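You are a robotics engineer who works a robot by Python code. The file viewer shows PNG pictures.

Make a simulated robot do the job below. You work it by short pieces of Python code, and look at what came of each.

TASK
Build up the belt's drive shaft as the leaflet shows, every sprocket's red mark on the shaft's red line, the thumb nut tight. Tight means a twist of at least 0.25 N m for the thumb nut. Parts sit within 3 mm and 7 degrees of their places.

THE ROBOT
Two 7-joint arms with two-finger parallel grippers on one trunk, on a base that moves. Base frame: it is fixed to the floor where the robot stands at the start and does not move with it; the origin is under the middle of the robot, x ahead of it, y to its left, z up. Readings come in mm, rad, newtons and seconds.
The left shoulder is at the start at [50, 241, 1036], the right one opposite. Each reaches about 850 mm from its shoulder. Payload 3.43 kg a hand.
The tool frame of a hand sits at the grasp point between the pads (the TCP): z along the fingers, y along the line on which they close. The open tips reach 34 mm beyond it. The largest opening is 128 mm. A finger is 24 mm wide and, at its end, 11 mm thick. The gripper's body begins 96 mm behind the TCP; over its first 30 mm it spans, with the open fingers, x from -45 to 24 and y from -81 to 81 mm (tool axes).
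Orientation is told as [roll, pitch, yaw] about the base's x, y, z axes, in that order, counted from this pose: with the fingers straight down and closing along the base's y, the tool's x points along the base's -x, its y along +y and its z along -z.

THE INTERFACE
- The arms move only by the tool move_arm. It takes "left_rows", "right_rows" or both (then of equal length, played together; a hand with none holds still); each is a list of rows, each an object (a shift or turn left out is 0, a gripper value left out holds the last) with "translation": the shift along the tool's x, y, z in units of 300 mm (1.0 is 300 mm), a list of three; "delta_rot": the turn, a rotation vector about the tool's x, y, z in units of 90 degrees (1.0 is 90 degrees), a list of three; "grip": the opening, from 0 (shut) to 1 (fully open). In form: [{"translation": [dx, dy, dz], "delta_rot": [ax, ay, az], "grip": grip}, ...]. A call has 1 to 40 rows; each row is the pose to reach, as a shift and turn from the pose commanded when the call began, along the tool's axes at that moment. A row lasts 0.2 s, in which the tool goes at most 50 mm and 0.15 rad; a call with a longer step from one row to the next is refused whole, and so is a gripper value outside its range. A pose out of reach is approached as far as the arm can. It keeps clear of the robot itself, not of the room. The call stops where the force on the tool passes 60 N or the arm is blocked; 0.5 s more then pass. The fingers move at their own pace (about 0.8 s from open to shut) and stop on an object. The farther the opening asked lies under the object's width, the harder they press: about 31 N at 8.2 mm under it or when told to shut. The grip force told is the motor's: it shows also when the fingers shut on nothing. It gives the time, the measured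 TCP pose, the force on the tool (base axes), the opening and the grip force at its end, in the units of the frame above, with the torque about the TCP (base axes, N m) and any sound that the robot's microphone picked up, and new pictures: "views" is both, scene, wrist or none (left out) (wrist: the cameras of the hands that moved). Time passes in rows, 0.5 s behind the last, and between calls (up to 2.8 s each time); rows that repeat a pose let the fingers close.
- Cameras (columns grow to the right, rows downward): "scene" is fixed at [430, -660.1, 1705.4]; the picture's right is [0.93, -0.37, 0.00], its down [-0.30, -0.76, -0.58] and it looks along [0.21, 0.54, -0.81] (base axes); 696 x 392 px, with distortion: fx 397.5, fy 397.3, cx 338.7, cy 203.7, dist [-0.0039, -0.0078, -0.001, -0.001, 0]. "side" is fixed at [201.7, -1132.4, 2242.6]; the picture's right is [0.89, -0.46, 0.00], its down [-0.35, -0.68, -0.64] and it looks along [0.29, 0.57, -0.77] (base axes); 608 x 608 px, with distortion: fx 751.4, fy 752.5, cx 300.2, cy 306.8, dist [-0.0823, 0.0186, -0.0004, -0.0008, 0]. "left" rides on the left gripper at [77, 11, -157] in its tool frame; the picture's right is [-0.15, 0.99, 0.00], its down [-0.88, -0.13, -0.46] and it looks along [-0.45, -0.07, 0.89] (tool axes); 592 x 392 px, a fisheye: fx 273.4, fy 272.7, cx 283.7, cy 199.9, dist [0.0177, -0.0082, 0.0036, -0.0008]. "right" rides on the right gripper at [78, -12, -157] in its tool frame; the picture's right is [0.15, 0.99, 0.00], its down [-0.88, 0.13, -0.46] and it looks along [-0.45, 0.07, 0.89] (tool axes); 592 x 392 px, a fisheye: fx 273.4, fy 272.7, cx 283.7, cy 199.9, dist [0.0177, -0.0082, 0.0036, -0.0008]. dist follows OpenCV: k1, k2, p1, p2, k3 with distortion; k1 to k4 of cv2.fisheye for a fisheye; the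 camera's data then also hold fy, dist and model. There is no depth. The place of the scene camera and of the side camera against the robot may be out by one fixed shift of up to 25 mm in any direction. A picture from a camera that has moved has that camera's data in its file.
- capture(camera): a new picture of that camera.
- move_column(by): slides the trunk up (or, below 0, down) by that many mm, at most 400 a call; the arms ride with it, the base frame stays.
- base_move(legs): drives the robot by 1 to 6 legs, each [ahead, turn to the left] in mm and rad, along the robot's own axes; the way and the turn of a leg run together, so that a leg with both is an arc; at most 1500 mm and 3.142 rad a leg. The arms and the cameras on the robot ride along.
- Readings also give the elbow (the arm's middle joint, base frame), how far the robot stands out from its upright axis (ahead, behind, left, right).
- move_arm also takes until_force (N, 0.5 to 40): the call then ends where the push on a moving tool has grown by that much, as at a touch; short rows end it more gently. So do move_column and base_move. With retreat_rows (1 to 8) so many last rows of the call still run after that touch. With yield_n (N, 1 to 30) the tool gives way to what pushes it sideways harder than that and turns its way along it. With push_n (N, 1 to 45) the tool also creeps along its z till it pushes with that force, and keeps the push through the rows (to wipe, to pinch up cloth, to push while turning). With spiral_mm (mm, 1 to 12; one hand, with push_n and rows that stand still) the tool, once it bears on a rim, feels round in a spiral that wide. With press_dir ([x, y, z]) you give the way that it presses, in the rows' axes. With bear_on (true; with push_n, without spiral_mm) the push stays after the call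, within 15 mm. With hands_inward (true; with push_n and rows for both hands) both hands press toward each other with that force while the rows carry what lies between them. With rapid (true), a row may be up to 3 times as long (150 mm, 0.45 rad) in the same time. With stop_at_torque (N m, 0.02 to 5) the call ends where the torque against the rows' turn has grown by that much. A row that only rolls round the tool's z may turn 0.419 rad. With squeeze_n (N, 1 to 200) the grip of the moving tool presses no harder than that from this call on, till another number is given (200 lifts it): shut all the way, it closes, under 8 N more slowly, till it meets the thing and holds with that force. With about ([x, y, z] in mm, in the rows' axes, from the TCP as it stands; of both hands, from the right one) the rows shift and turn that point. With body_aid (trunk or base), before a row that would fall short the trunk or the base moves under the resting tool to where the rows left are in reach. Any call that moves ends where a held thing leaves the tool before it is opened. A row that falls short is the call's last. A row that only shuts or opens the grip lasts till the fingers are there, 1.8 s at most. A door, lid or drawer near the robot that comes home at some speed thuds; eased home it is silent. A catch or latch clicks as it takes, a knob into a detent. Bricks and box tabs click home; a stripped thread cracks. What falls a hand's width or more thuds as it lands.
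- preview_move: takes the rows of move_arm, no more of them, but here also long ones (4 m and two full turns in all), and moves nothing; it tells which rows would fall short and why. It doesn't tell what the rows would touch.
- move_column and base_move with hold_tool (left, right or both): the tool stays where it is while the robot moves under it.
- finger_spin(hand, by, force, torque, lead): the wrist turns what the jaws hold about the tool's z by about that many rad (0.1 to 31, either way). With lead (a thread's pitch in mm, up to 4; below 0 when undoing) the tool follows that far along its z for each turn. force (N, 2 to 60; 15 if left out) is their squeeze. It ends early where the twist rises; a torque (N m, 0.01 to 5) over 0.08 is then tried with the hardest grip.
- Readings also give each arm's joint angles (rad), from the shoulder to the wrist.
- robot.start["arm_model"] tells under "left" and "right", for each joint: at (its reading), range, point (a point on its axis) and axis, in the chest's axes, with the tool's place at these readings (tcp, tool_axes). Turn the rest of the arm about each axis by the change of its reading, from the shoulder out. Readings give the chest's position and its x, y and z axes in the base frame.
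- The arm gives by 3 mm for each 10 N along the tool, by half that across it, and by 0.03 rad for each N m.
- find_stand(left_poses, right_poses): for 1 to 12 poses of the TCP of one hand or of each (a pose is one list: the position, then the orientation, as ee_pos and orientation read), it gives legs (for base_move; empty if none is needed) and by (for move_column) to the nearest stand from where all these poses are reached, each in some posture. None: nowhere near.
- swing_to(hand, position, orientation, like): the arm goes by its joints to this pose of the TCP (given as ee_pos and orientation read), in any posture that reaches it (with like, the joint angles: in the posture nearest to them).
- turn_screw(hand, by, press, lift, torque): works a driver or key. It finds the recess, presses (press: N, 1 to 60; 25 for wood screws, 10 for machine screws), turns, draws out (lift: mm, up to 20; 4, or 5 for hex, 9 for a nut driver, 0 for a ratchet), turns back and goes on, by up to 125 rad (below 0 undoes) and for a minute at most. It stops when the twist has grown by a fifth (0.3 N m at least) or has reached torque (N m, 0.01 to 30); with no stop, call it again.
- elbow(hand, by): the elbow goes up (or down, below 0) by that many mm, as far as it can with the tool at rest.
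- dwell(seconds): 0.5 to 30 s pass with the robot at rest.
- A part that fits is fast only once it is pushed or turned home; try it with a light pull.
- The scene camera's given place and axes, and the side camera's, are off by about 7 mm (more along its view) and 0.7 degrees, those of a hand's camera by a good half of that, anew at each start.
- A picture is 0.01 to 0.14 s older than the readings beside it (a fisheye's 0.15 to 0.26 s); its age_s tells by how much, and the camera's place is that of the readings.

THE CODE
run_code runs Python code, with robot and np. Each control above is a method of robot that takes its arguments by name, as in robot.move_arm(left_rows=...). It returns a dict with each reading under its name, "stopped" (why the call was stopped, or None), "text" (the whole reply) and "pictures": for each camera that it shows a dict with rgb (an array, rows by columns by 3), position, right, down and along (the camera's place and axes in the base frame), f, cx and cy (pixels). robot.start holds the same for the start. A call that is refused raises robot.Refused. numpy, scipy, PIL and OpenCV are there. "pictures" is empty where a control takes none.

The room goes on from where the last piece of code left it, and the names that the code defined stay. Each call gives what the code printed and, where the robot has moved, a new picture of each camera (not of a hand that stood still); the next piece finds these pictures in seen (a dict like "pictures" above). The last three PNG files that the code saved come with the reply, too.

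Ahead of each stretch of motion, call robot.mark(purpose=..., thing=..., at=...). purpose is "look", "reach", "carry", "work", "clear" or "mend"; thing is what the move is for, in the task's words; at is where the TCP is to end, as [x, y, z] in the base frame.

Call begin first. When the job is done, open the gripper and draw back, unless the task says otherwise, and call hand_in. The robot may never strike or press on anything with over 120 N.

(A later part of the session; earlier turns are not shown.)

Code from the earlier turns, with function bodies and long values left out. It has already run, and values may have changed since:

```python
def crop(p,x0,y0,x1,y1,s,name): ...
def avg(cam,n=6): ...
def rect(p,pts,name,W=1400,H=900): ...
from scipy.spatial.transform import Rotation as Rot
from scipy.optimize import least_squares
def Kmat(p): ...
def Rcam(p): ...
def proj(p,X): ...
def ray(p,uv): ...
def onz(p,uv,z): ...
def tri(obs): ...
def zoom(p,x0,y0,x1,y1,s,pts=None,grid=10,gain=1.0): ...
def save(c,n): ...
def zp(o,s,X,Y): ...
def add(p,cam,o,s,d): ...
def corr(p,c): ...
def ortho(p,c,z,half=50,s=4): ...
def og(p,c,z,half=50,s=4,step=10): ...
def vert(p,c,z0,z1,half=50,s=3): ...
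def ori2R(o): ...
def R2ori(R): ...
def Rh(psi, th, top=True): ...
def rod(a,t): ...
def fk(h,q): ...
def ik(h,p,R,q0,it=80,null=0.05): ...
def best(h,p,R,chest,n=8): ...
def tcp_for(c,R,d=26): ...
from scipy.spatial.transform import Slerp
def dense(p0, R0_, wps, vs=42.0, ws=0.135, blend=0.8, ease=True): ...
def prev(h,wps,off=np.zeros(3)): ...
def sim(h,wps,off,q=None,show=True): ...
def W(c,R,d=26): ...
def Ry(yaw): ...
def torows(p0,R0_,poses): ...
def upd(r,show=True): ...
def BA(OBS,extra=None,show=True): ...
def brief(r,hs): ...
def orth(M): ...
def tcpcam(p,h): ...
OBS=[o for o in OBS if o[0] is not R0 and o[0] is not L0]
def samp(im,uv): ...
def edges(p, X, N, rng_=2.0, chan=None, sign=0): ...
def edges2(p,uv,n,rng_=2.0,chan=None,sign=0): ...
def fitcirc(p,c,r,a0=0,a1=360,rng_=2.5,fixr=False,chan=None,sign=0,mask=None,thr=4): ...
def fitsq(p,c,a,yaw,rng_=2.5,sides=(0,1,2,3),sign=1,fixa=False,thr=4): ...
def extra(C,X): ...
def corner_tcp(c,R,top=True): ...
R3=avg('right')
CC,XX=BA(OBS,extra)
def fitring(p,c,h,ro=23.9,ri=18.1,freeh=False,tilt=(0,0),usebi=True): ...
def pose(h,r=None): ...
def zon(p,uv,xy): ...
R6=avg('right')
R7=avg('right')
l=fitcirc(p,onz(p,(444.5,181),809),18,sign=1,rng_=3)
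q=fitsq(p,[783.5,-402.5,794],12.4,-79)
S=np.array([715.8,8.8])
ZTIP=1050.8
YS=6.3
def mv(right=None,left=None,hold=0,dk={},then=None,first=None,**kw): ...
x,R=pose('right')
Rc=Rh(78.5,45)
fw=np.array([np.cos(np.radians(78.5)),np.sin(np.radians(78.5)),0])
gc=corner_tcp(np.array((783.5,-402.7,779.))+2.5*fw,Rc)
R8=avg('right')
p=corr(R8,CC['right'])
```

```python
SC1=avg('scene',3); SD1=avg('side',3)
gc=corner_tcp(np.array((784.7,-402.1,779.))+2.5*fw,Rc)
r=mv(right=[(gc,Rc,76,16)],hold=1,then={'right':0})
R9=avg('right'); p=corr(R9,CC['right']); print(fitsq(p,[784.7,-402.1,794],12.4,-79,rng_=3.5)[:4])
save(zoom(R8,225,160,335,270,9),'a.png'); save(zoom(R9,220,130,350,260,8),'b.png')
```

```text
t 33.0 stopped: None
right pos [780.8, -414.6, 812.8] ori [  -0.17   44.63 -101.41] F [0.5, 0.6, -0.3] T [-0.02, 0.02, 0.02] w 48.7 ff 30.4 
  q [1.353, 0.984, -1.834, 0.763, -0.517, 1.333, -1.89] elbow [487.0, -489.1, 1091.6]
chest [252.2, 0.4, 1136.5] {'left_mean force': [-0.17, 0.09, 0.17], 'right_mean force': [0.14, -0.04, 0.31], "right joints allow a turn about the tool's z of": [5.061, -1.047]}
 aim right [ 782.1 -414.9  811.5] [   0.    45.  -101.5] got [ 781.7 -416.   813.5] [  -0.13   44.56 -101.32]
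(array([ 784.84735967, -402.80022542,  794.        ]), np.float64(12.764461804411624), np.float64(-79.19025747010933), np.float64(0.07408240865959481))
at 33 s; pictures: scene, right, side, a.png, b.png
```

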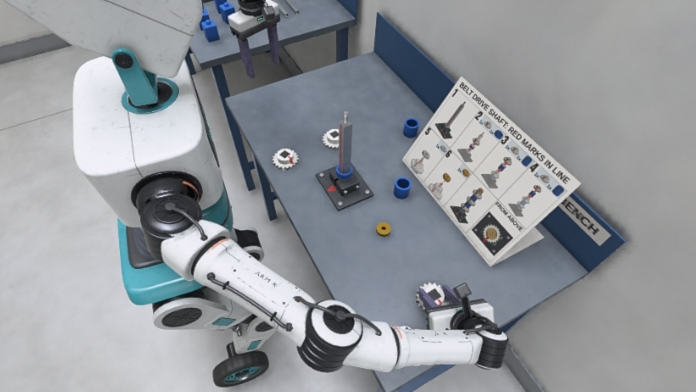

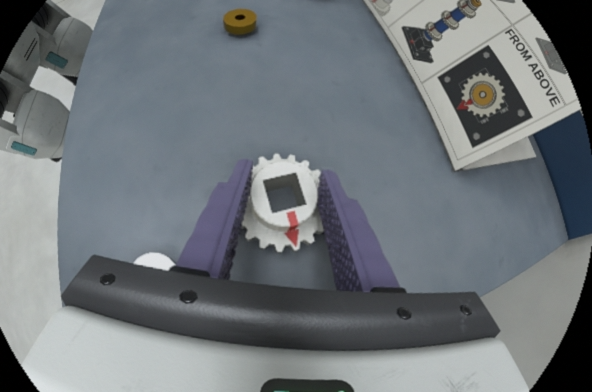

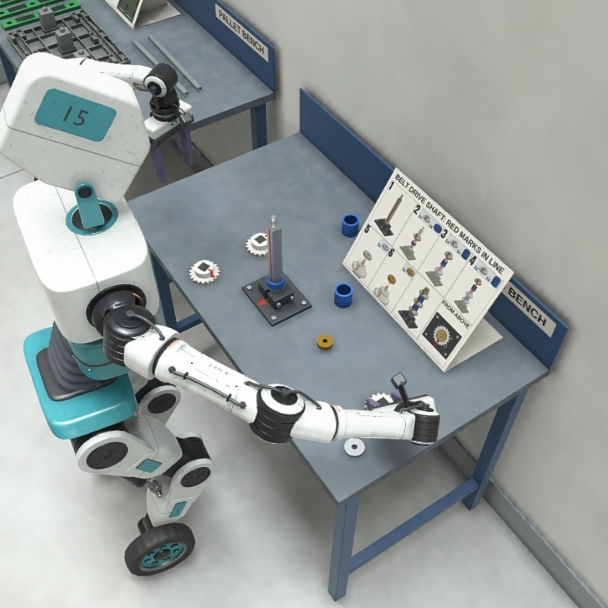

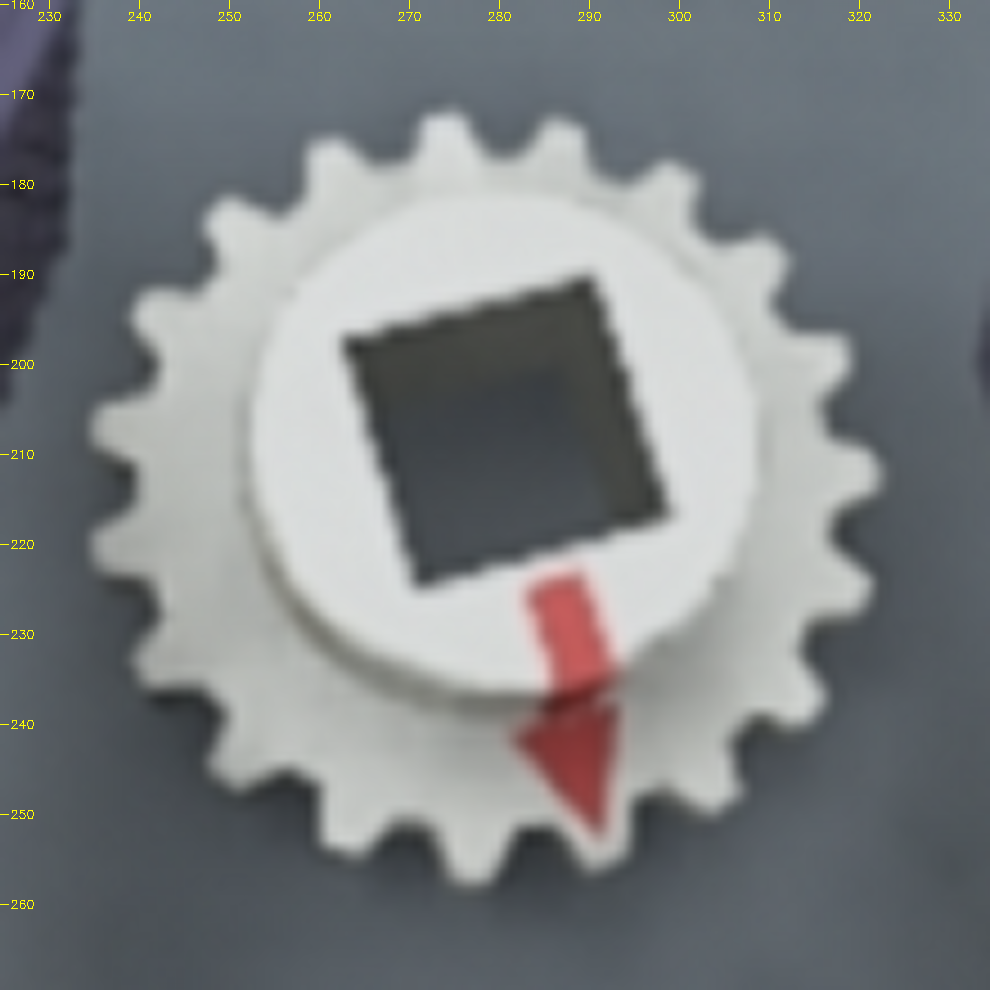

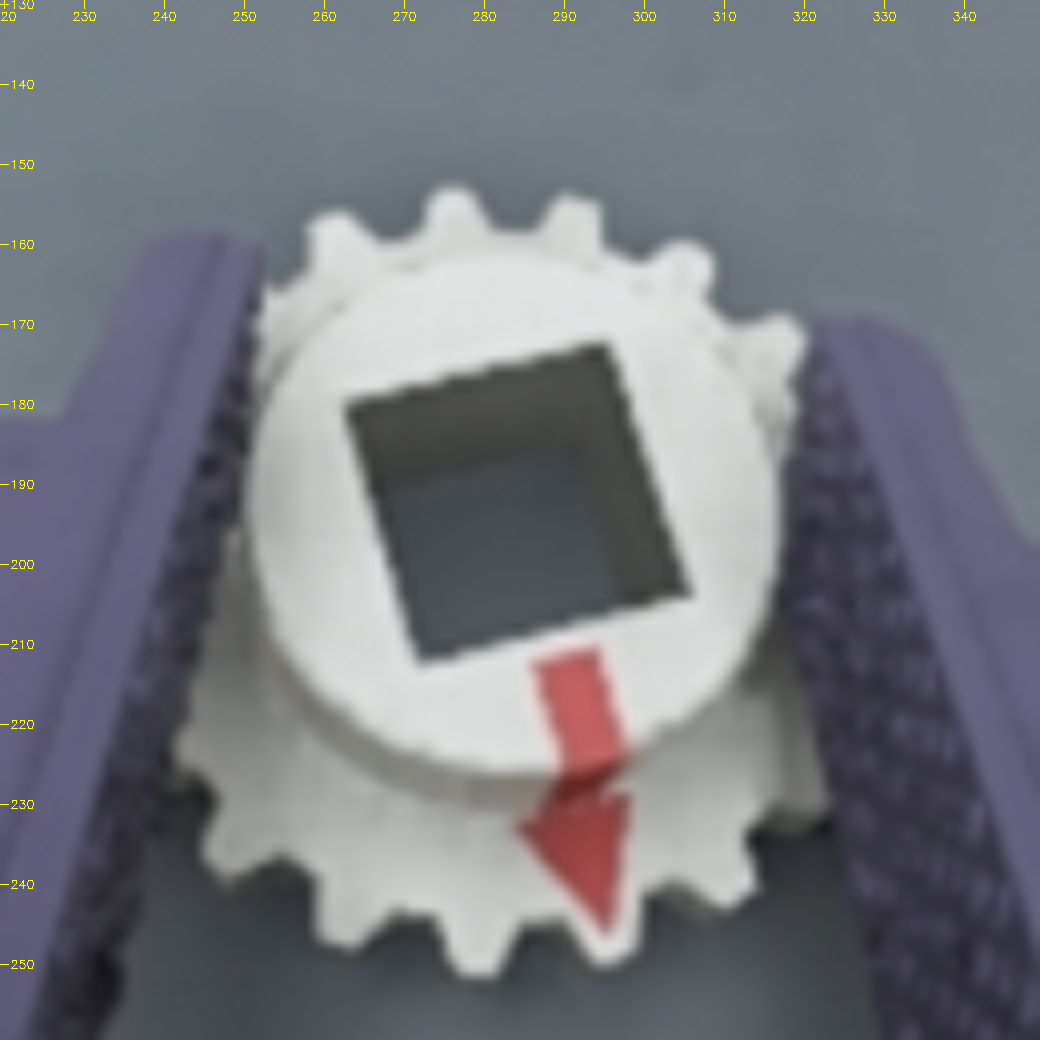

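```python
SP=dict(a=12.6,rh=25.5,hd=18.,r0=37.,r1=42.,w0=3.6,w1=2.0,H=30.)
def sprR(x): return Rot.from_rotvec(np.radians([x[3],x[4],0])).as_matrix()@Rot.from_euler('z',x[5],degrees=True).as_matrix()
def sprmodel(sp):
    P=[];N=[];K=[]
    for k in range(4):
        an=k*np.pi/2; n=np.array([np.cos(an),np.sin(an),0]); t=np.array([-n[1],n[0],0])
        for u in np.linspace(-.8,.8,13):
            if k==0 and abs(u)<.35: continue
            P.append(sp['a']*(n+u*t));N.append(-n);K.append(0)
    for k in range(20):
        an=k*np.pi/10; n=np.array([np.cos(an),np.sin(an),0]); t=np.array([-n[1],n[0],0]); dz=np.array([0,0,-sp['hd']])
        P.append(sp['r1']*n+dz);N.append(n);K.append(1)
        for s in(-1,1):
            P.append((sp['r0']+sp['r1'])/2*n+s*(sp['w0']+sp['w1'])/2*t+dz); v=s*t+.3*n; N.append(v/np.linalg.norm(v));K.append(1)
        an+=np.pi/20; n=np.array([np.cos(an),np.sin(an),0]); P.append(sp['r0']*n+dz);N.append(n);K.append(1)
    return np.array(P),np.array(N),np.array(K)
def fitspr(p,c,yaw,free=(),flat=False,fdir=None,span=42,tilt=(0,0)):
    sp=dict(SP); q=fitsq(p,c,sp['a'],yaw,rng_=3.5); x=np.r_[q[0],tilt,q[2],[sp[k] for k in free]]; z0=c[2]
    def model(x):
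        sp.update(zip(free,x[6:])); P,N,K=sprmodel(sp); R=sprR(x); return x[:3]+P@R.T,N@R.T,K
    for it in range(4):
        X,N,K=model(x); uv,n,w=edges(p,X,N,2.5 if it<2 else 1.2,None,-1); ok=w>8
        v=X-p['position']; Xt=p['position']+v*((x[2]-p['position'][2])/v[:,2])[:,None]
        ok&=(K==0)|(np.linalg.norm((Xt-x[:3])[:,:2],axis=1)>sp['rh']+1.2)
        if fdir is not None:
            d=(X-x[:3])[:,:2]; d/=np.linalg.norm(d,axis=1,keepdims=True)
            ok&=(K==0)|(abs(d@[np.cos(np.radians(fdir)),np.sin(np.radians(fdir))])>np.cos(np.radians(span)))
        def f(x):
            r=((proj(p,model(x)[0])-uv)*n).sum(1)[ok]
            if flat: r=np.r_[r,x[3:5]*100]
            if 'a' in free: r=np.r_[r,(x[2]-z0)*100]
            return r
        s=least_squares(f,x,loss='soft_l1',f_scale=.2); x=s.x
    return x,np.median(abs(s.fun)),proj(p,model(x)[0])[ok],sp
p=corr(R8,CC['right']); f8=fitspr(p,[784.7,-402.1,794.3],-79,free=('a','hd','r0','r1','w0'),flat=True); print(f8[0].round(2),f8[1]); SP=dict(f8[3])
print(fitspr(p,[784.7,-402.1,794.3],-79,fdir=78.5)[0].round(2))
p=corr(R9,CC['right']); f9=fitspr(p,[784.7,-402.1,794.3],-79,fdir=78.5); print(f9[0].round(2),f9[1])
f9f=fitspr(p,[784.7,-402.1,794.3],-79,fdir=78.5,flat=True); print(f9f[0].round(2),f9f[1])
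save(np.hstack([zoom(R8,220,140,350,270,6,f8[2]),zoom(R9,220,130,350,260,6,f9[2])]),'a.png')
```

```text
[ 784.67 -402.15  794.3     0.      0.    -80.75   12.57   11.94   35.81   40.87    4.11] 0.22064275096639463
[ 784.42 -402.84  796.56    1.9     2.95  -79.56]
[ 784.33 -404.08  797.78    1.23    1.42  -79.91] 0.2120903629271686
[ 784.27 -404.02  797.87    0.      0.    -80.32] 0.21439643085434307
at 33 s; pictures: a.png
```

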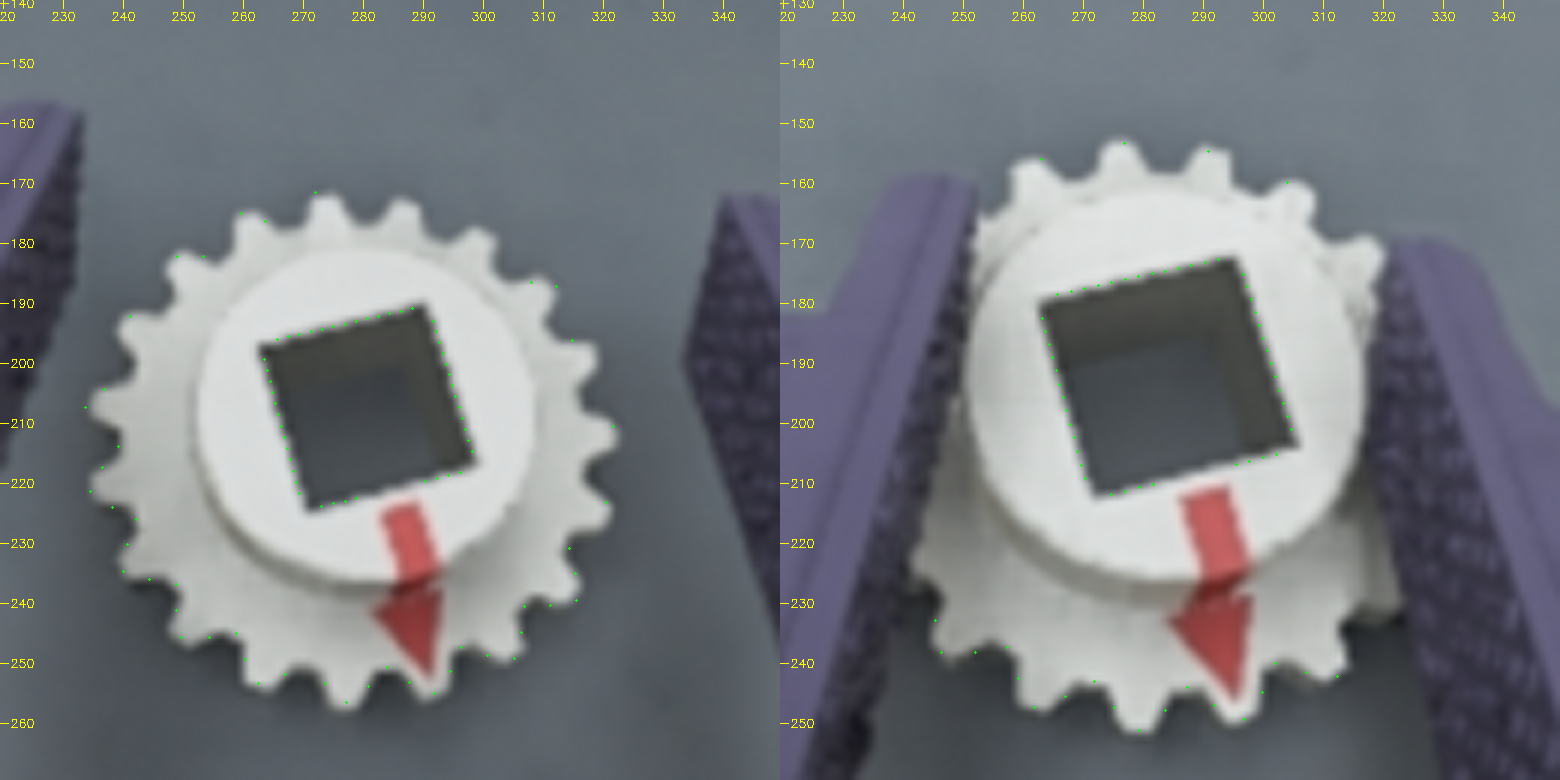

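```python
def sprmodel(sp):
    P=[];N=[];K=[]
    for k in range(4):
        an=k*np.pi/2; n=np.array([np.cos(an),np.sin(an),0]); t=np.array([-n[1],n[0],0])
        for u in np.linspace(-.8,.8,13):
            if k==0 and abs(u)<.35: continue
            P.append(sp['a']*(n+u*t));N.append(-n);K.append(0)
    for k in range(19):
        an=k*2*np.pi/19; n=np.array([np.cos(an),np.sin(an),0]); t=np.array([-n[1],n[0],0]); dz=np.array([0,0,-sp['hd']])
        P.append(sp['r1']*n+dz);N.append(n);K.append(1)
        for s in(-1,1):
            P.append((sp['r0']+sp['r1'])/2*n+s*(sp['w0']+sp['w1'])/2*t+dz); v=s*t+.3*n; N.append(v/np.linalg.norm(v));K.append(1)
        an+=np.pi/19; n=np.array([np.cos(an),np.sin(an),0]); P.append(sp['r0']*n+dz);N.append(n);K.append(1)
    return np.array(P),np.array(N),np.array(K)
SP=dict(a=12.6,rh=25.5,hd=18.,r0=36.,r1=41.,w0=3.6,w1=2.0,H=30.)
p=corr(R8,CC['right']); f8=fitspr(p,[784.7,-402.1,794.3],-79,free=('a','hd','r0','r1','w0'),flat=True); print(f8[0].round(2),f8[1]); SP=dict(f8[3])
print(fitspr(p,[784.7,-402.1,794.3],-79,fdir=78.5)[0].round(2))
p=corr(R9,CC['right']); f9=fitspr(p,[784.7,-402.1,794.3],-79,fdir=78.5); print(f9[0].round(2),f9[1])
f9f=fitspr(p,[784.7,-402.1,794.3],-79,fdir=78.5,flat=True); print(f9f[0].round(2),f9f[1])
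print(fitspr(corr(R3,CC['right']),[783.4,-402.8,794.3],-79,fdir=90)[0].round(2))
save(np.hstack([zoom(R8,220,140,350,270,6,f8[2]),zoom(R9,220,130,350,260,6,f9[2])]),'a.png')
```

```text
[ 784.68 -402.18  794.3    -0.     -0.    -79.14   12.59   18.98   35.68   40.68    3.72] 0.10867065368621882
[ 784.69 -402.14  794.19   -0.1     0.07  -79.11]
[ 784.56 -403.4   795.97   -0.23   -0.24  -79.25] 0.10638135952184478
[ 784.6  -403.43  795.9    -0.     -0.    -79.22] 0.1075657011045286
[ 782.41 -402.66  795.05    0.06    0.38  -79.05]
at 33 s; pictures: a.png
```

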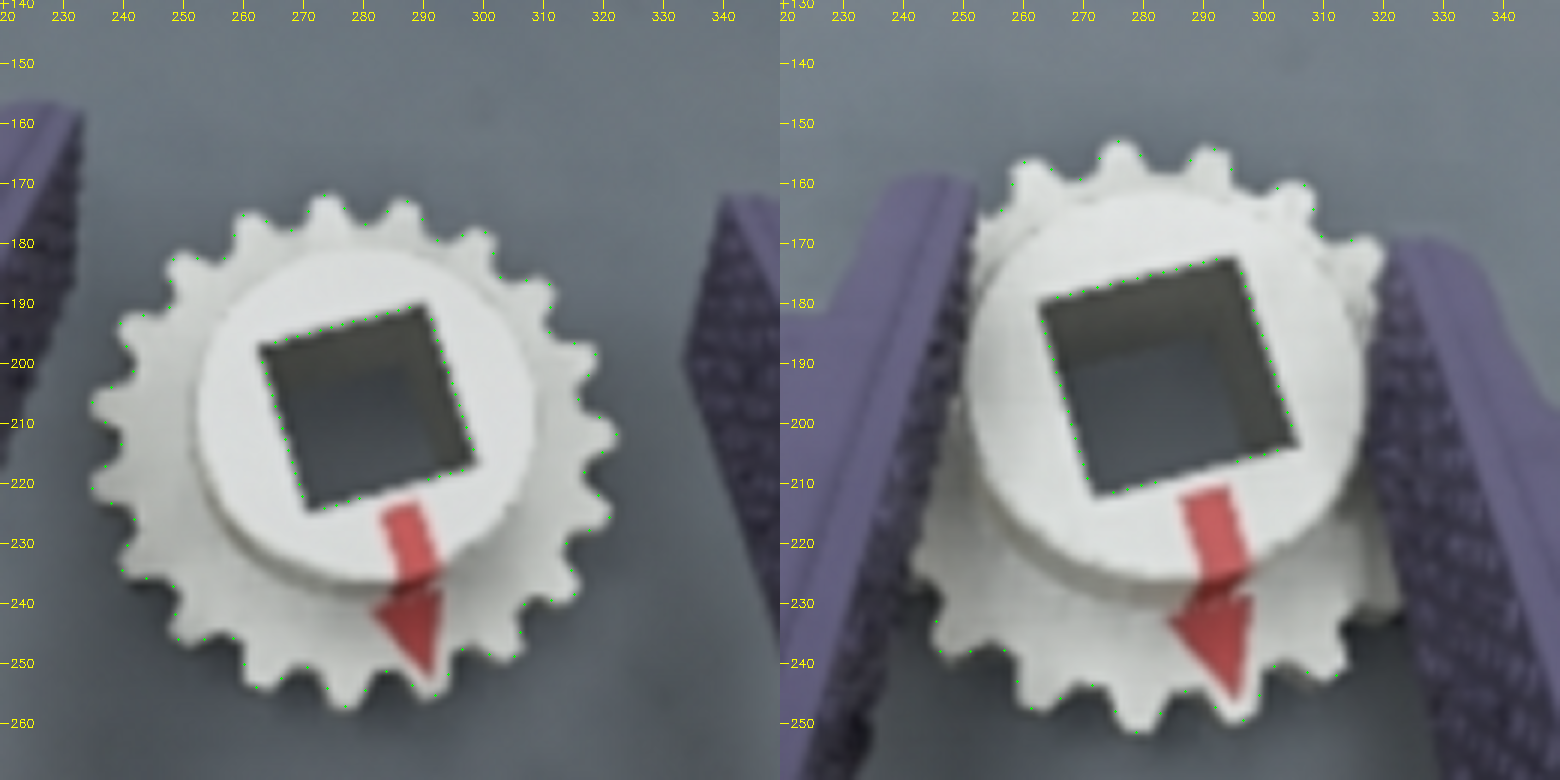

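```python
def inhand(h,pic,f):
    x,R=tcpcam(pic,h); return R.T@(f[:3]-x),R.T@sprR(f)
def goal(ih,top,yaw):
    R=Rot.from_euler('z',yaw,degrees=True).as_matrix()@ih[1].T; return np.array(top,float)-R@ih[0],R
def Rmix(A,B,t): return Slerp([0,1],Rot.from_matrix([A,B]))(t).as_matrix()
ih=inhand('right',R9,f9[0]); tg,Rp=goal(ih,[*S,ZTIP+31+6],180+YS)
x,R=pose('right')
w=[(x+[-5,12,70],R,None,35),(tg+[10,-95,18],Rmix(R,Rp,.88),None),(tg+[0,-10,9],Rp,None,30),(tg,Rp,None,12)]
print(prev('right',w+[(tg-[0,0,220],Rp)])['text'])
robot.mark(purpose='carry',thing='first sprocket',at=tg.round().tolist())
r=mv(right=w,hold=1)
R10=avg('right'); p=corr(R10,CC['right']); x,R=pose('right')
f=fitspr(p,x+R@ih[0],186,fdir=-16); print(f[0].round(2),f[1])
save(zoom(R10,220,130,350,290,6,np.vstack([f[2],proj(p,[*S,ZTIP])])),'a.png')
```

```text
every row is in reach
t 37.3 stopped: None
right pos [704.3, 11.2, 1106.9] ori [ -1.09  44.69 163.52] F [0.3, 0.2, -0.5] T [0.03, 0.03, 0.04] w 48.7 ff 31.1 
  q [2.279, 0.059, -1.738, 1.82, -1.63, 1.597, 1.977] elbow [539.2, -238.9, 1339.2]
chest [252.3, 0.4, 1136.1] {"right joints allow a turn about the tool's z of": [1.047, -4.887]}
 aim right [ 703.4   12.6 1105.3] [ -0.53  44.74 163.94] got [ 703.7   13.3 1105.2] [ -1.18  44.65 163.56]
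[ 715.94    9.75 1087.15    0.53   -0.13  186.37] 0.15561971742616573
at 37 s; pictures: scene, right, side, a.png
```

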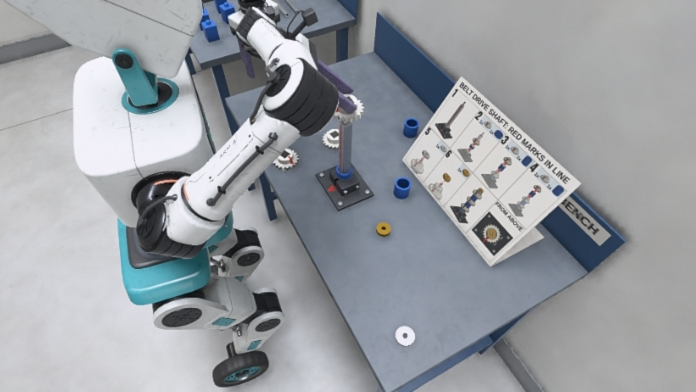

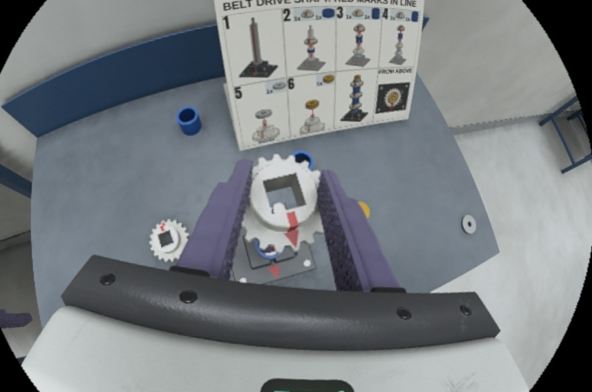

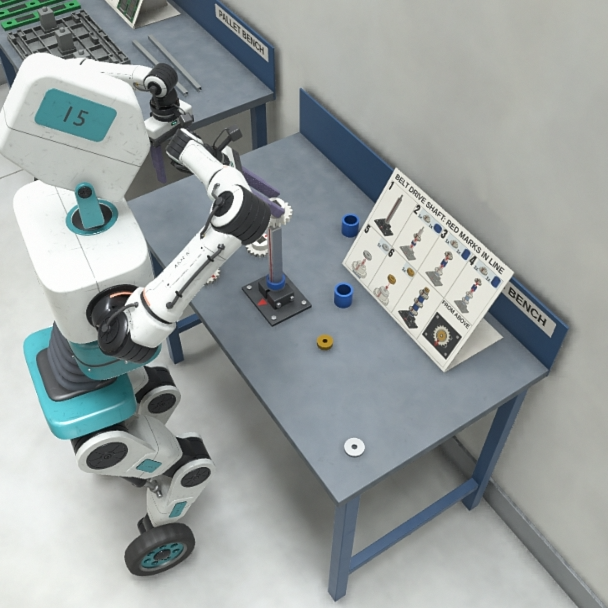

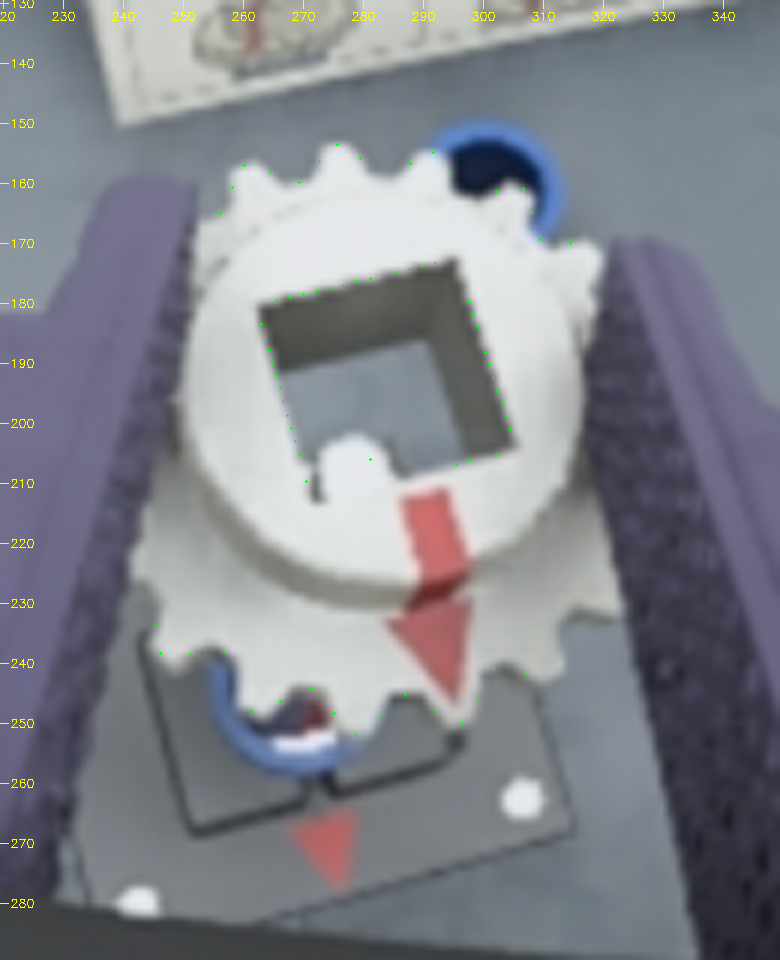

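```python
t=fitcirc(p,onz(p,(278.3,207.8),ZTIP),5.08,np.r_[-70:100:8],sign=-1,rng_=2,fixr=True); print('tip',t[:3])
b1=onz(p,zp((220,130),6,522,799),779.3); b2=onz(p,zp((220,130),6,138,907),779.3); d=b2-b1; print(b1,b2,np.degrees(np.arctan2(-d[0],d[1])))
ih=inhand('right',R10,f[0]); tg,Rp=goal(ih,[*t[0][:2],1056.5],180+YS)
r=mv(right=[(tg+[0,0,22],Rp,None,10),(tg,Rp,None,12)],hold=1)
R11=avg('right'); p=corr(R11,CC['right']); x,R=pose('right')
f=fitspr(p,x+R@ih[0],186,fdir=-16); print(f[0].round(2),f[1],'by grip',(x+R@ih[0]).round(2))
t=fitcirc(p,[*t[0][:2],ZTIP],5.08,sign=-1,rng_=2.5,fixr=True); print('tip',t[:3])
save(zoom(R11,235,145,335,260,9,np.vstack([f[2],t[3]])),'a.png')
```

```text
tip (array([ 714.56225911,   11.27756606, 1050.8       ]), 5.08, np.float64(0.17562891714144113))
[676.19167905 -52.30089434 779.3       ] [662.89247178  66.32750947 779.3       ] 6.396613287427568
t 38.8 stopped: None
right pos [703.4, 12.7, 1075.4] ori [ -0.46  44.52 163.92] F [-0.3, -0.4, -0.1] T [-0.02, 0.01, -0.02] w 48.7 ff 31.1 
  q [2.238, 0.033, -1.78, 1.854, -1.672, 1.574, 2.04] elbow [547.2, -234.1, 1323.7]
chest [252.3, 0.4, 1136.1] {"right joints allow a turn about the tool's z of": [1.047, -4.887]}
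 aim right [ 702.4   15.  1074.5] [ -0.42  44.67 164.02] got [ 704.1   12.2 1074.5] [ -0.35  44.58 164.13]
[ 716.23    8.45 1056.34   -0.17    0.08  186.36] 0.15187185798281602 by grip [ 716.2     8.48 1056.46]
tip (array([ 715.115235  ,    8.98341799, 1050.8       ]), 5.08, np.float64(0.16187329401083872))
at 39 s; pictures: scene, right, side, a.png
```

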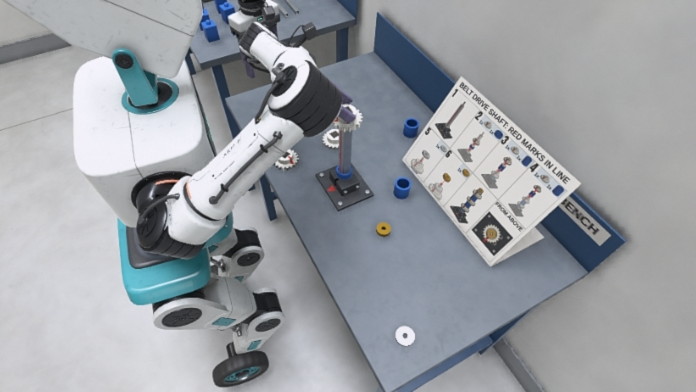

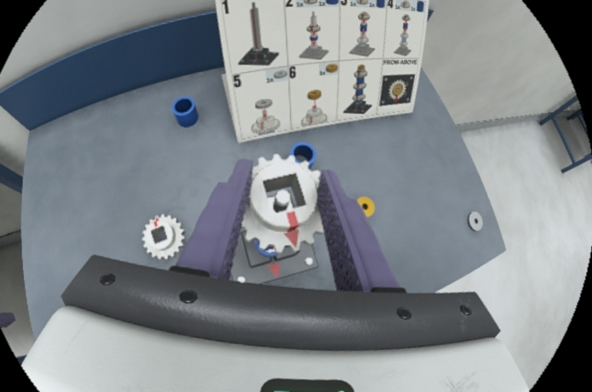

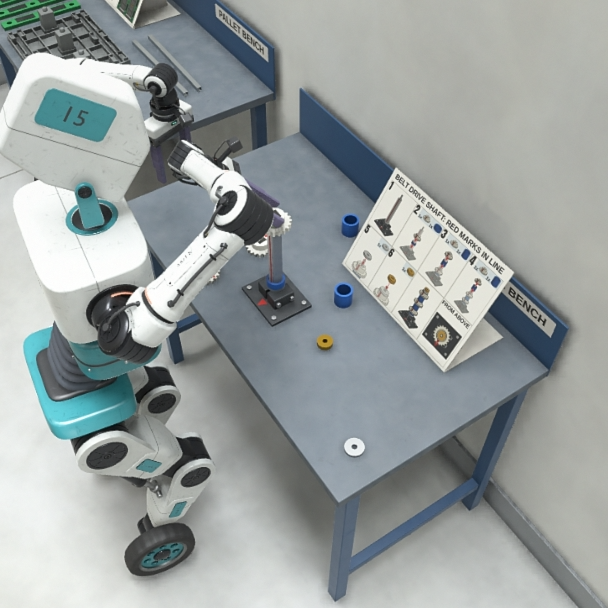

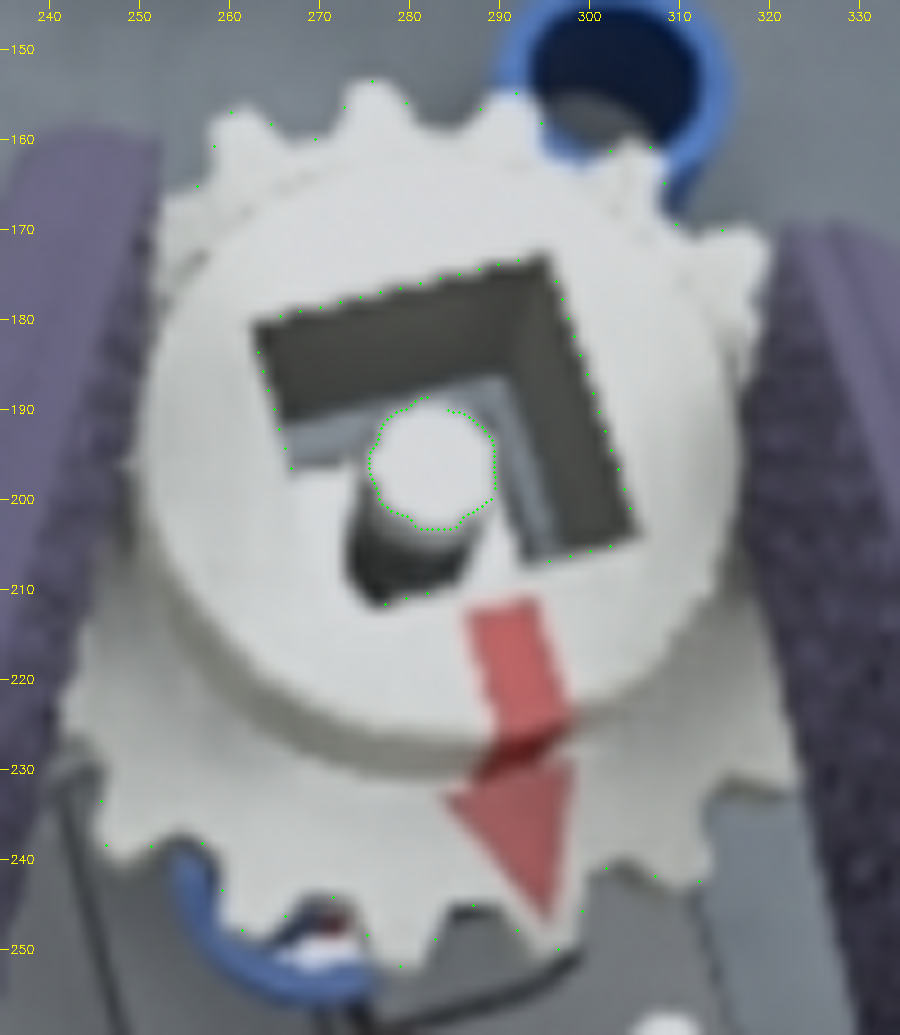

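```python
x,R=pose('right'); d=np.array([-1.0,0.55,0])
r=mv(right=[(x+d+[0,0,-3],R,None,3.3),(x+d+[0,0,-15],R,None,3),(x+d+[0,0,-190],R,None,6)],dk=dict(blend=0),until_force=6)
R12=avg('right'); print(pose('right')[0]-x)
```

```text
t 47.5 stopped: stopped in row 34 (right hand): the force on the tool changed by as much as was asked; the commanded pose now lies on the row's line, as far along as the tool got
right pos [701.8, 13.8, 890.3] ori [ -0.11  44.69 164.1 ] F [0.4, -1.3, 0.9] T [-0.04, -0.06, -0.01] w 48.7 ff 31.0 
  q [1.934, -0.143, -2.103, 1.88, -1.997, 1.438, 2.386] elbow [589.3, -176.6, 1233.5]
chest [252.1, 0.4, 1136.2] {"right joints allow a turn about the tool's z of": [1.047, -1.571], 'stopped in row 34 (right hand)': "the force on the tool changed by as much as was asked; the commanded pose now lies on the row's line, as far along as the tool got"}
 aim right [703.1  12.8 884.5] [ -0.35  44.58 164.13] got [703.1  13.9 892.6] [ -0.17  44.82 164.17]
[  -0.98090072    1.68762041 -181.95217391]
at 48 s; pictures: scene, right, side
```

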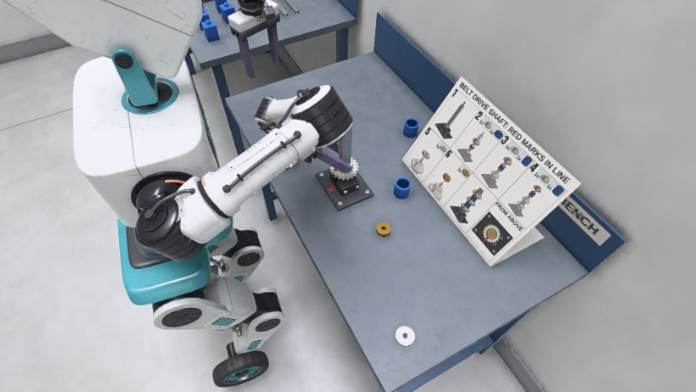

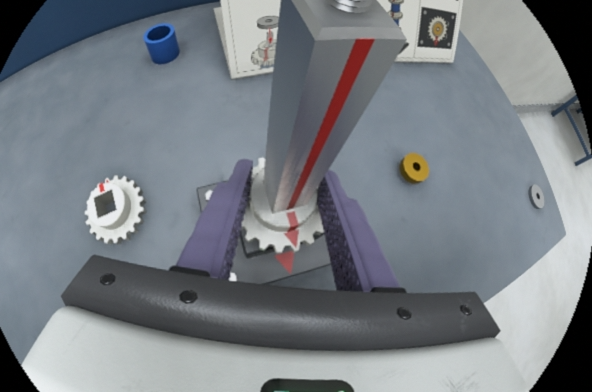

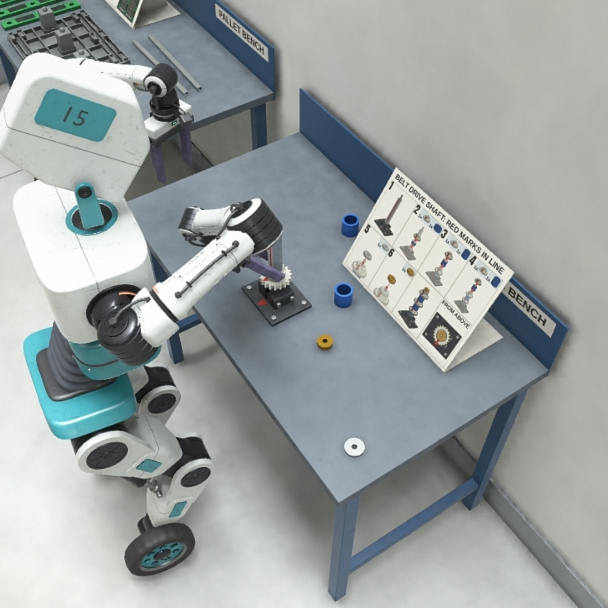

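```python
def boxpts(x,y,z,n=5):
    return np.array(np.meshgrid(np.linspace(*x,n),np.linspace(*y,2*n),np.linspace(*z,2*n))).reshape(3,-1).T
def handpts(h,w):
    s=-1 if h=='right' else 1
    return np.vstack([boxpts((-12,12),(k*w/2,k*(w/2+13)),(-10,34)) for k in(-1,1)]+[boxpts((-12,12),(k*w/2,k*(w/2+22)),(-96,-10)) for k in(-1,1)]+
      [boxpts((-45,24),(-81,81),(-160,-96)),boxpts((-65,45),(-45,45),(-280,-126)),boxpts((62,102),(s*12-15,s*12+15),(-187,-150))])
LF=np.array([[926,40,763.],[976,-380,763],[1074,56,1025]])
def clear(h,poses,w,cyl):
    H=handpts(h,w); out={}
    for p,R,g in poses:
        X=p+H@R.T; d={'table':X[:,2].min()-763}
        for k,(cx,cy,r,z0,z1) in cyl.items():
            dr=np.hypot(X[:,0]-cx,X[:,1]-cy)-r; dz=np.maximum(X[:,2]-z1,z0-X[:,2]); d[k]=(np.hypot(np.maximum(dr,0),np.maximum(dz,0))+np.minimum(np.maximum(dr,dz),0)).min()
        u=LF[1]-LF[0]; v=LF[2]-LF[0]; a=np.clip((X-LF[0])@u/(u@u),0,1); b=np.clip((X-LF[0])@v/(v@v),0,1)
        d['leaf']=np.linalg.norm(X-LF[0]-a[:,None]*u-b[:,None]*v,axis=1).min()
        for k in d: out.setdefault(k,[]).append(int(d[k]))
    for k,v in out.items():
        if min(v)<60: print(k,v)
CYL=dict(shaft=(*S,17,763,1051),stack=(*S,26,763,872),disc=(*S,41,763,853),l1=(864,-77.5,24,763,810),l2=(1003,135,24,763,810),nut=(756,-179,21,763,782),A=(583,168,41,763,795),B=(758,192,41,763,795))
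def fwd(a): return np.array([np.cos(np.radians(a)),np.sin(np.radians(a)),0])
x,R=pose('right'); Rl=Rh(40,43); gl=corner_tcp(np.array([864.2,-77.5,772])+8*fwd(40),Rl)
w=[(x-58*fwd(-16)+[0,0,22],R,74,22),((655,-85,915),Rmix(R,Rl,.45),74,35),((745,-135,900),Rmix(R,Rl,.9),74,38),(gl-18*fwd(40)+[0,0,50],Rl,74,35)]
clear('right',dense(x,R,w+[(gl,Rl,74,15)]),74,CYL); print(prev('right',w+[(gl,Rl)])['text'])
```

```text
table [97, 100, 107, 114, 118, 119, 118, 117, 114, 109, 103, 93, 81, 68, 54, 41, 27, 15, 10, 9]
shaft [18, 18, 19, 27, 23, 13, 16, 28, 37, 48, 62, 68, 70, 63, 63, 63, 63, 63, 63, 63]
stack [9, 9, 14, 27, 27, 22, 24, 31, 35, 43, 54, 62, 64, 68, 74, 67, 61, 57, 55, 55]
disc [7, 10, 17, 28, 31, 29, 30, 33, 34, 38, 45, 49, 54, 54, 60, 61, 53, 48, 45, 44]
l1 [141, 150, 169, 186, 191, 183, 176, 166, 148, 127, 106, 82, 54, 30, 15, 12, 12, 12, 12, 12]
leaf [213, 221, 239, 258, 269, 275, 280, 275, 252, 224, 194, 163, 130, 98, 74, 60, 49, 40, 36, 35]
every row is in reach
at 48 s; pictures: scene, side
```

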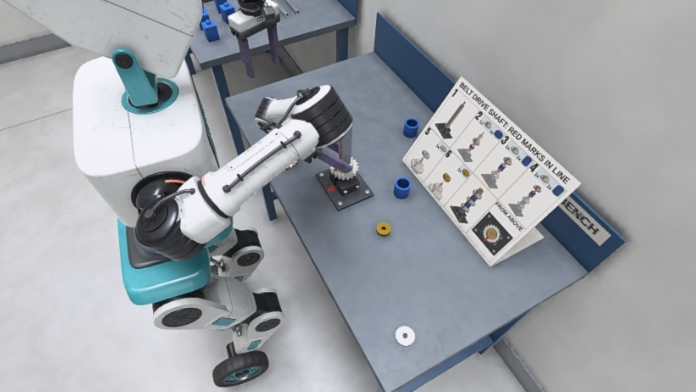

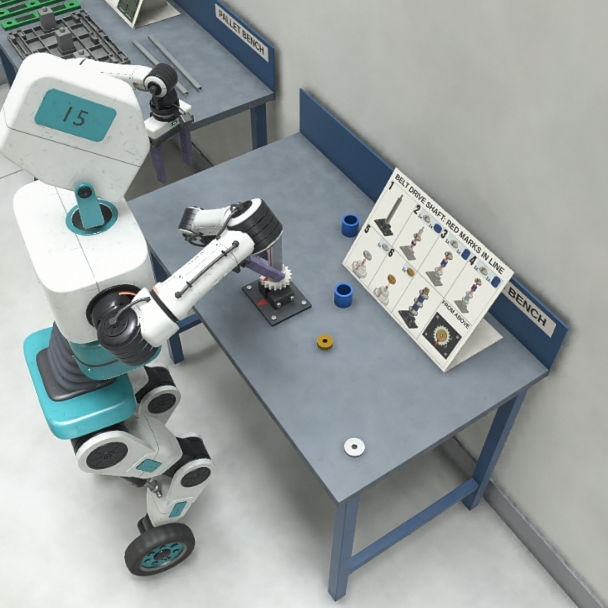

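```python
w[0]=(x-66*fwd(-16)+[0,0,22],R,74,22); w[1]=((648,-85,915),)+w[1][1:]
robot.mark(purpose='clear',thing='first sprocket',at=w[0][0].round().tolist())
r=mv(right=[],first={'right':74})
robot.mark(purpose='reach',thing='first long spacer',at=gl.round().tolist())
r=mv(right=w+[(gl,Rl,74,16)],hold=1,then={'right':0})
R13=avg('right'); p=corr(R13,CC['right'])
o=fitcirc(p,[864.2,-77.5,809.5],18,sign=1,rng_=5); print(o[:3])
f13=fitring(p,o[0],46,freeh=True); print(f13[:2])
save(zoom(R13,220,130,350,290,6,f13[2]),'a.png')
```

```text
t 48.3 stopped: None
right pos [701.7, 13.9, 890.2] ori [ -0.11  44.69 164.15] F [-1.0, -0.2, 0.1] T [0.01, 0.01, -0.04] w 73.4 ff 0.0 
  q [1.934, -0.143, -2.103, 1.88, -1.997, 1.438, 2.386] elbow [589.3, -176.6, 1233.5]
chest [252.2, 0.4, 1136.3] {'left_mean force': [0.34, -0.13, -0.18], 'right_mean force': [0.31, 0.08, 0.41], "right joints allow a turn about the tool's z of": [1.047, -1.571]}
 aim right [703.1  13.9 892.6] [ -0.17  44.82 164.17] got [703.   14.  892.5] [ -0.15  44.8  164.2 ]
t 53.7 stopped: None
right pos [856.8, -82.3, 802.6] ori [   0.11   42.97 -140.15] F [0.2, -0.1, -0.7] T [-0.01, 0.01, 0.0] w 44.6 ff 30.2 
  q [1.587, 0.55, -2.124, 1.548, -2.136, 0.36, 0.78] elbow [575.7, -388.5, 1128.6]
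chest [253.1, 0.3, 1135.7] {'left_mean force': [-0.14, 0.01, 0.08], 'right_mean force': [-0.04, -0.02, -0.15], "right joints allow a turn about the tool's z of": [3.665, -4.712]}
 aim right [859.3 -81.6 805.1] [   0.   43. -140.] got [856.  -83.8 802.3] [   0.15   42.86 -140.03]
(array([862.78755794, -78.80089943, 809.5       ]), np.float64(17.928304894068077), np.float64(0.06876210080758582))
(array([863.40026022, -78.47782676, 807.57848222,   0.0000056 ,  -0.00000584,  44.30371223]), np.float64(0.10488357804444277))
at 54 s; pictures: scene, right, side, a.png
```

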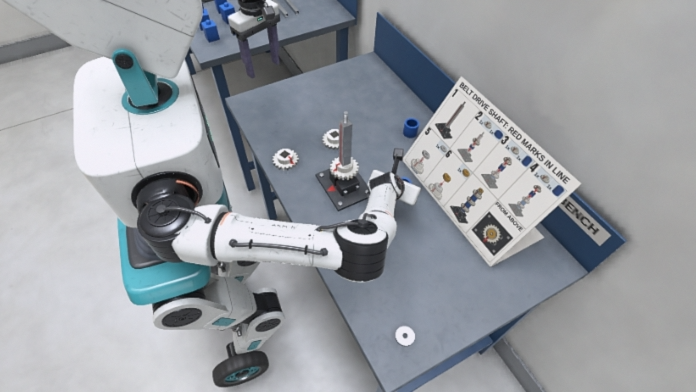

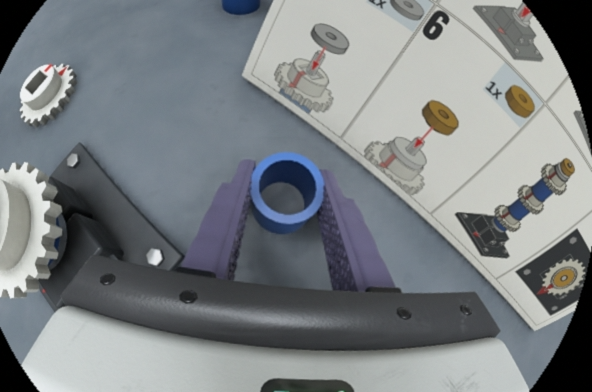

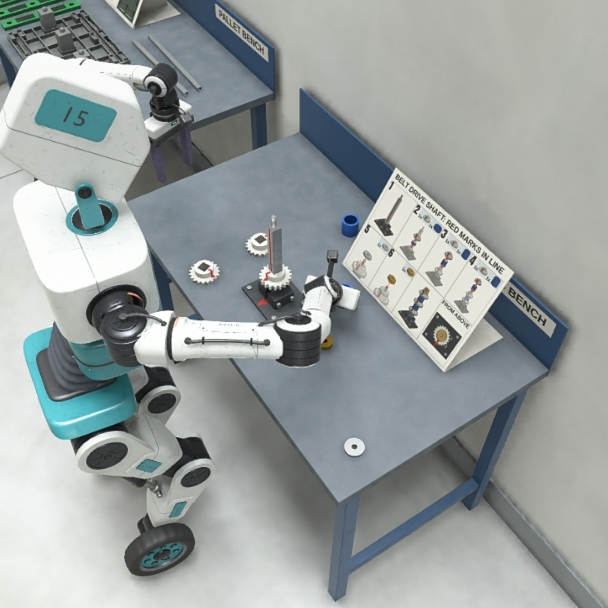

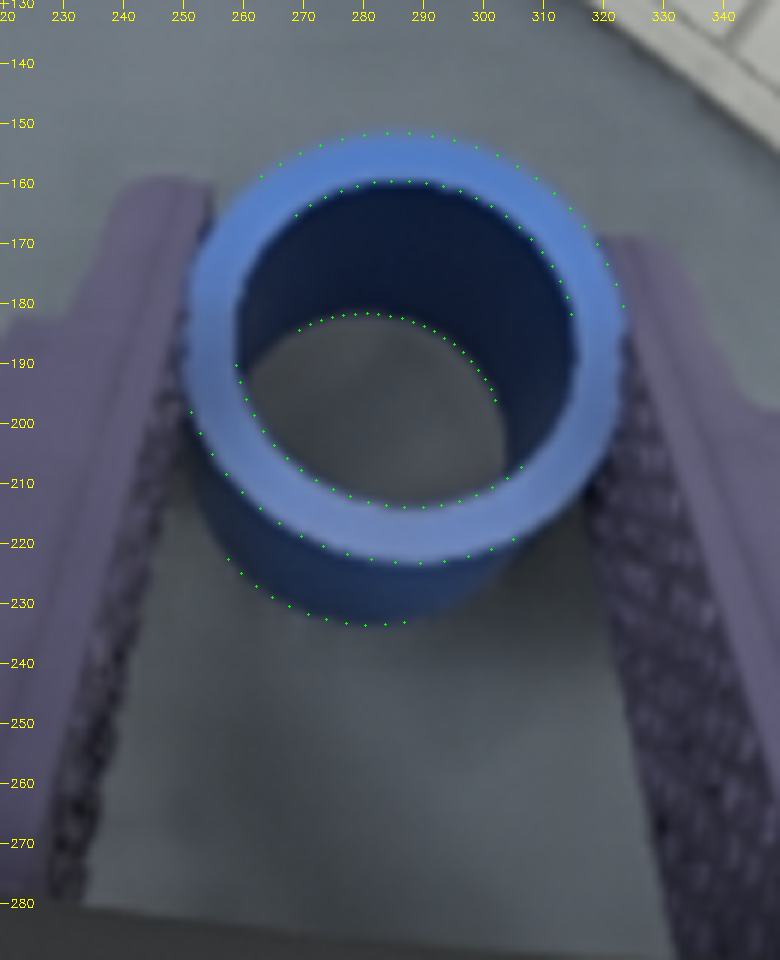

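```python
x,R=pose('right'); top_t=R.T@(f13[0][:3]-x)
tg=np.r_[S,1076]-R@top_t
w=[(x+[-12,-3,70],R,None,35),(tg+[62,-38,42],R,None),(tg+[3,-2,42],R,None,28),(tg+[0,0,22],R,None,14),(tg,R,None,12)]
ds=dense(x,R,w); clear('right',ds,45,{k:CYL[k] for k in('shaft','disc')}); print([(int(np.linalg.norm((q[0]+R@top_t)[:2]-S)),int((q[0]+R@top_t)[2]-44.5)) for q in ds]); print(prev('right',w+[(tg-[0,0,165],R)])['text'])
robot.mark(purpose='carry',thing='first long spacer',at=(tg-[0,0,160]).round().tolist())
r=mv(right=w,hold=1)
R14=avg('right'); p=corr(R14,CC['right']); x,R=pose('right')
f=fitring(p,x+R@top_t,44.3); print(f[0].round(2),np.degrees(f[0][3:5]),f[1],(x+R@top_t).round(2))
t=fitcirc(p,[*S,ZTIP],5.08,sign=-1,rng_=4,fixr=True); print('tip',t[:3])
save(zoom(R14,235,145,335,260,9,np.vstack([f[2],t[3]])),'a.png')
```

```text
table [8, 24, 55, 92, 130, 170, 210, 249, 287, 310, 316, 313, 304, 291, 281, 275, 274]
shaft [62, 61, 58, 51, 39, 27, 40, 31, 31, 27, 28, 25, 16, 7, 4, 4, 4]
disc [45, 51, 66, 73, 80, 97, 126, 161, 197, 220, 226, 223, 214, 201, 191, 185, 184]
leaf [46, 56, 76, 101, 129, 159, 188, 217, 245, 270, 291, 305, 308, 303, 298, 295, 295]
[(171, 765), (169, 781), (164, 812), (155, 849), (142, 887), (127, 927), (112, 967), (97, 1006), (81, 1044), (61, 1067), (36, 1073), (13, 1070), (2, 1061), (0, 1048), (0, 1038), (0, 1032), (0, 1031)]
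every row is in reach
t 57.4 stopped: None
right pos [711.7, 4.7, 1071.7] ori [   0.11   42.97 -140.03] F [0.3, -0.6, -0.3] T [-0.01, -0.02, -0.05] w 44.6 ff 30.7 
  q [2.297, 0.525, -1.957, 2.105, -1.665, 0.789, 1.026] elbow [514.5, -378.9, 1314.8]
chest [252.8, -0.5, 1136.3] {"right joints allow a turn about the tool's z of": [1.92, -4.014]}
 aim right [ 708.4    3.5 1070.8] [   0.15   42.86 -140.03] got [ 711.     5.1 1073.1] [   0.18   42.89 -139.91]
[ 718.45   10.47 1078.18    0.     -0.     44.3 ] [ 0.03524277 -0.02166685] 0.10840265241071112 [ 718.35   10.41 1078.31]
tip (array([ 715.36258129,   10.25056101, 1050.8       ]), 5.08, np.float64(0.14983487424290143))
at 57 s; pictures: scene, right, side, a.png
```

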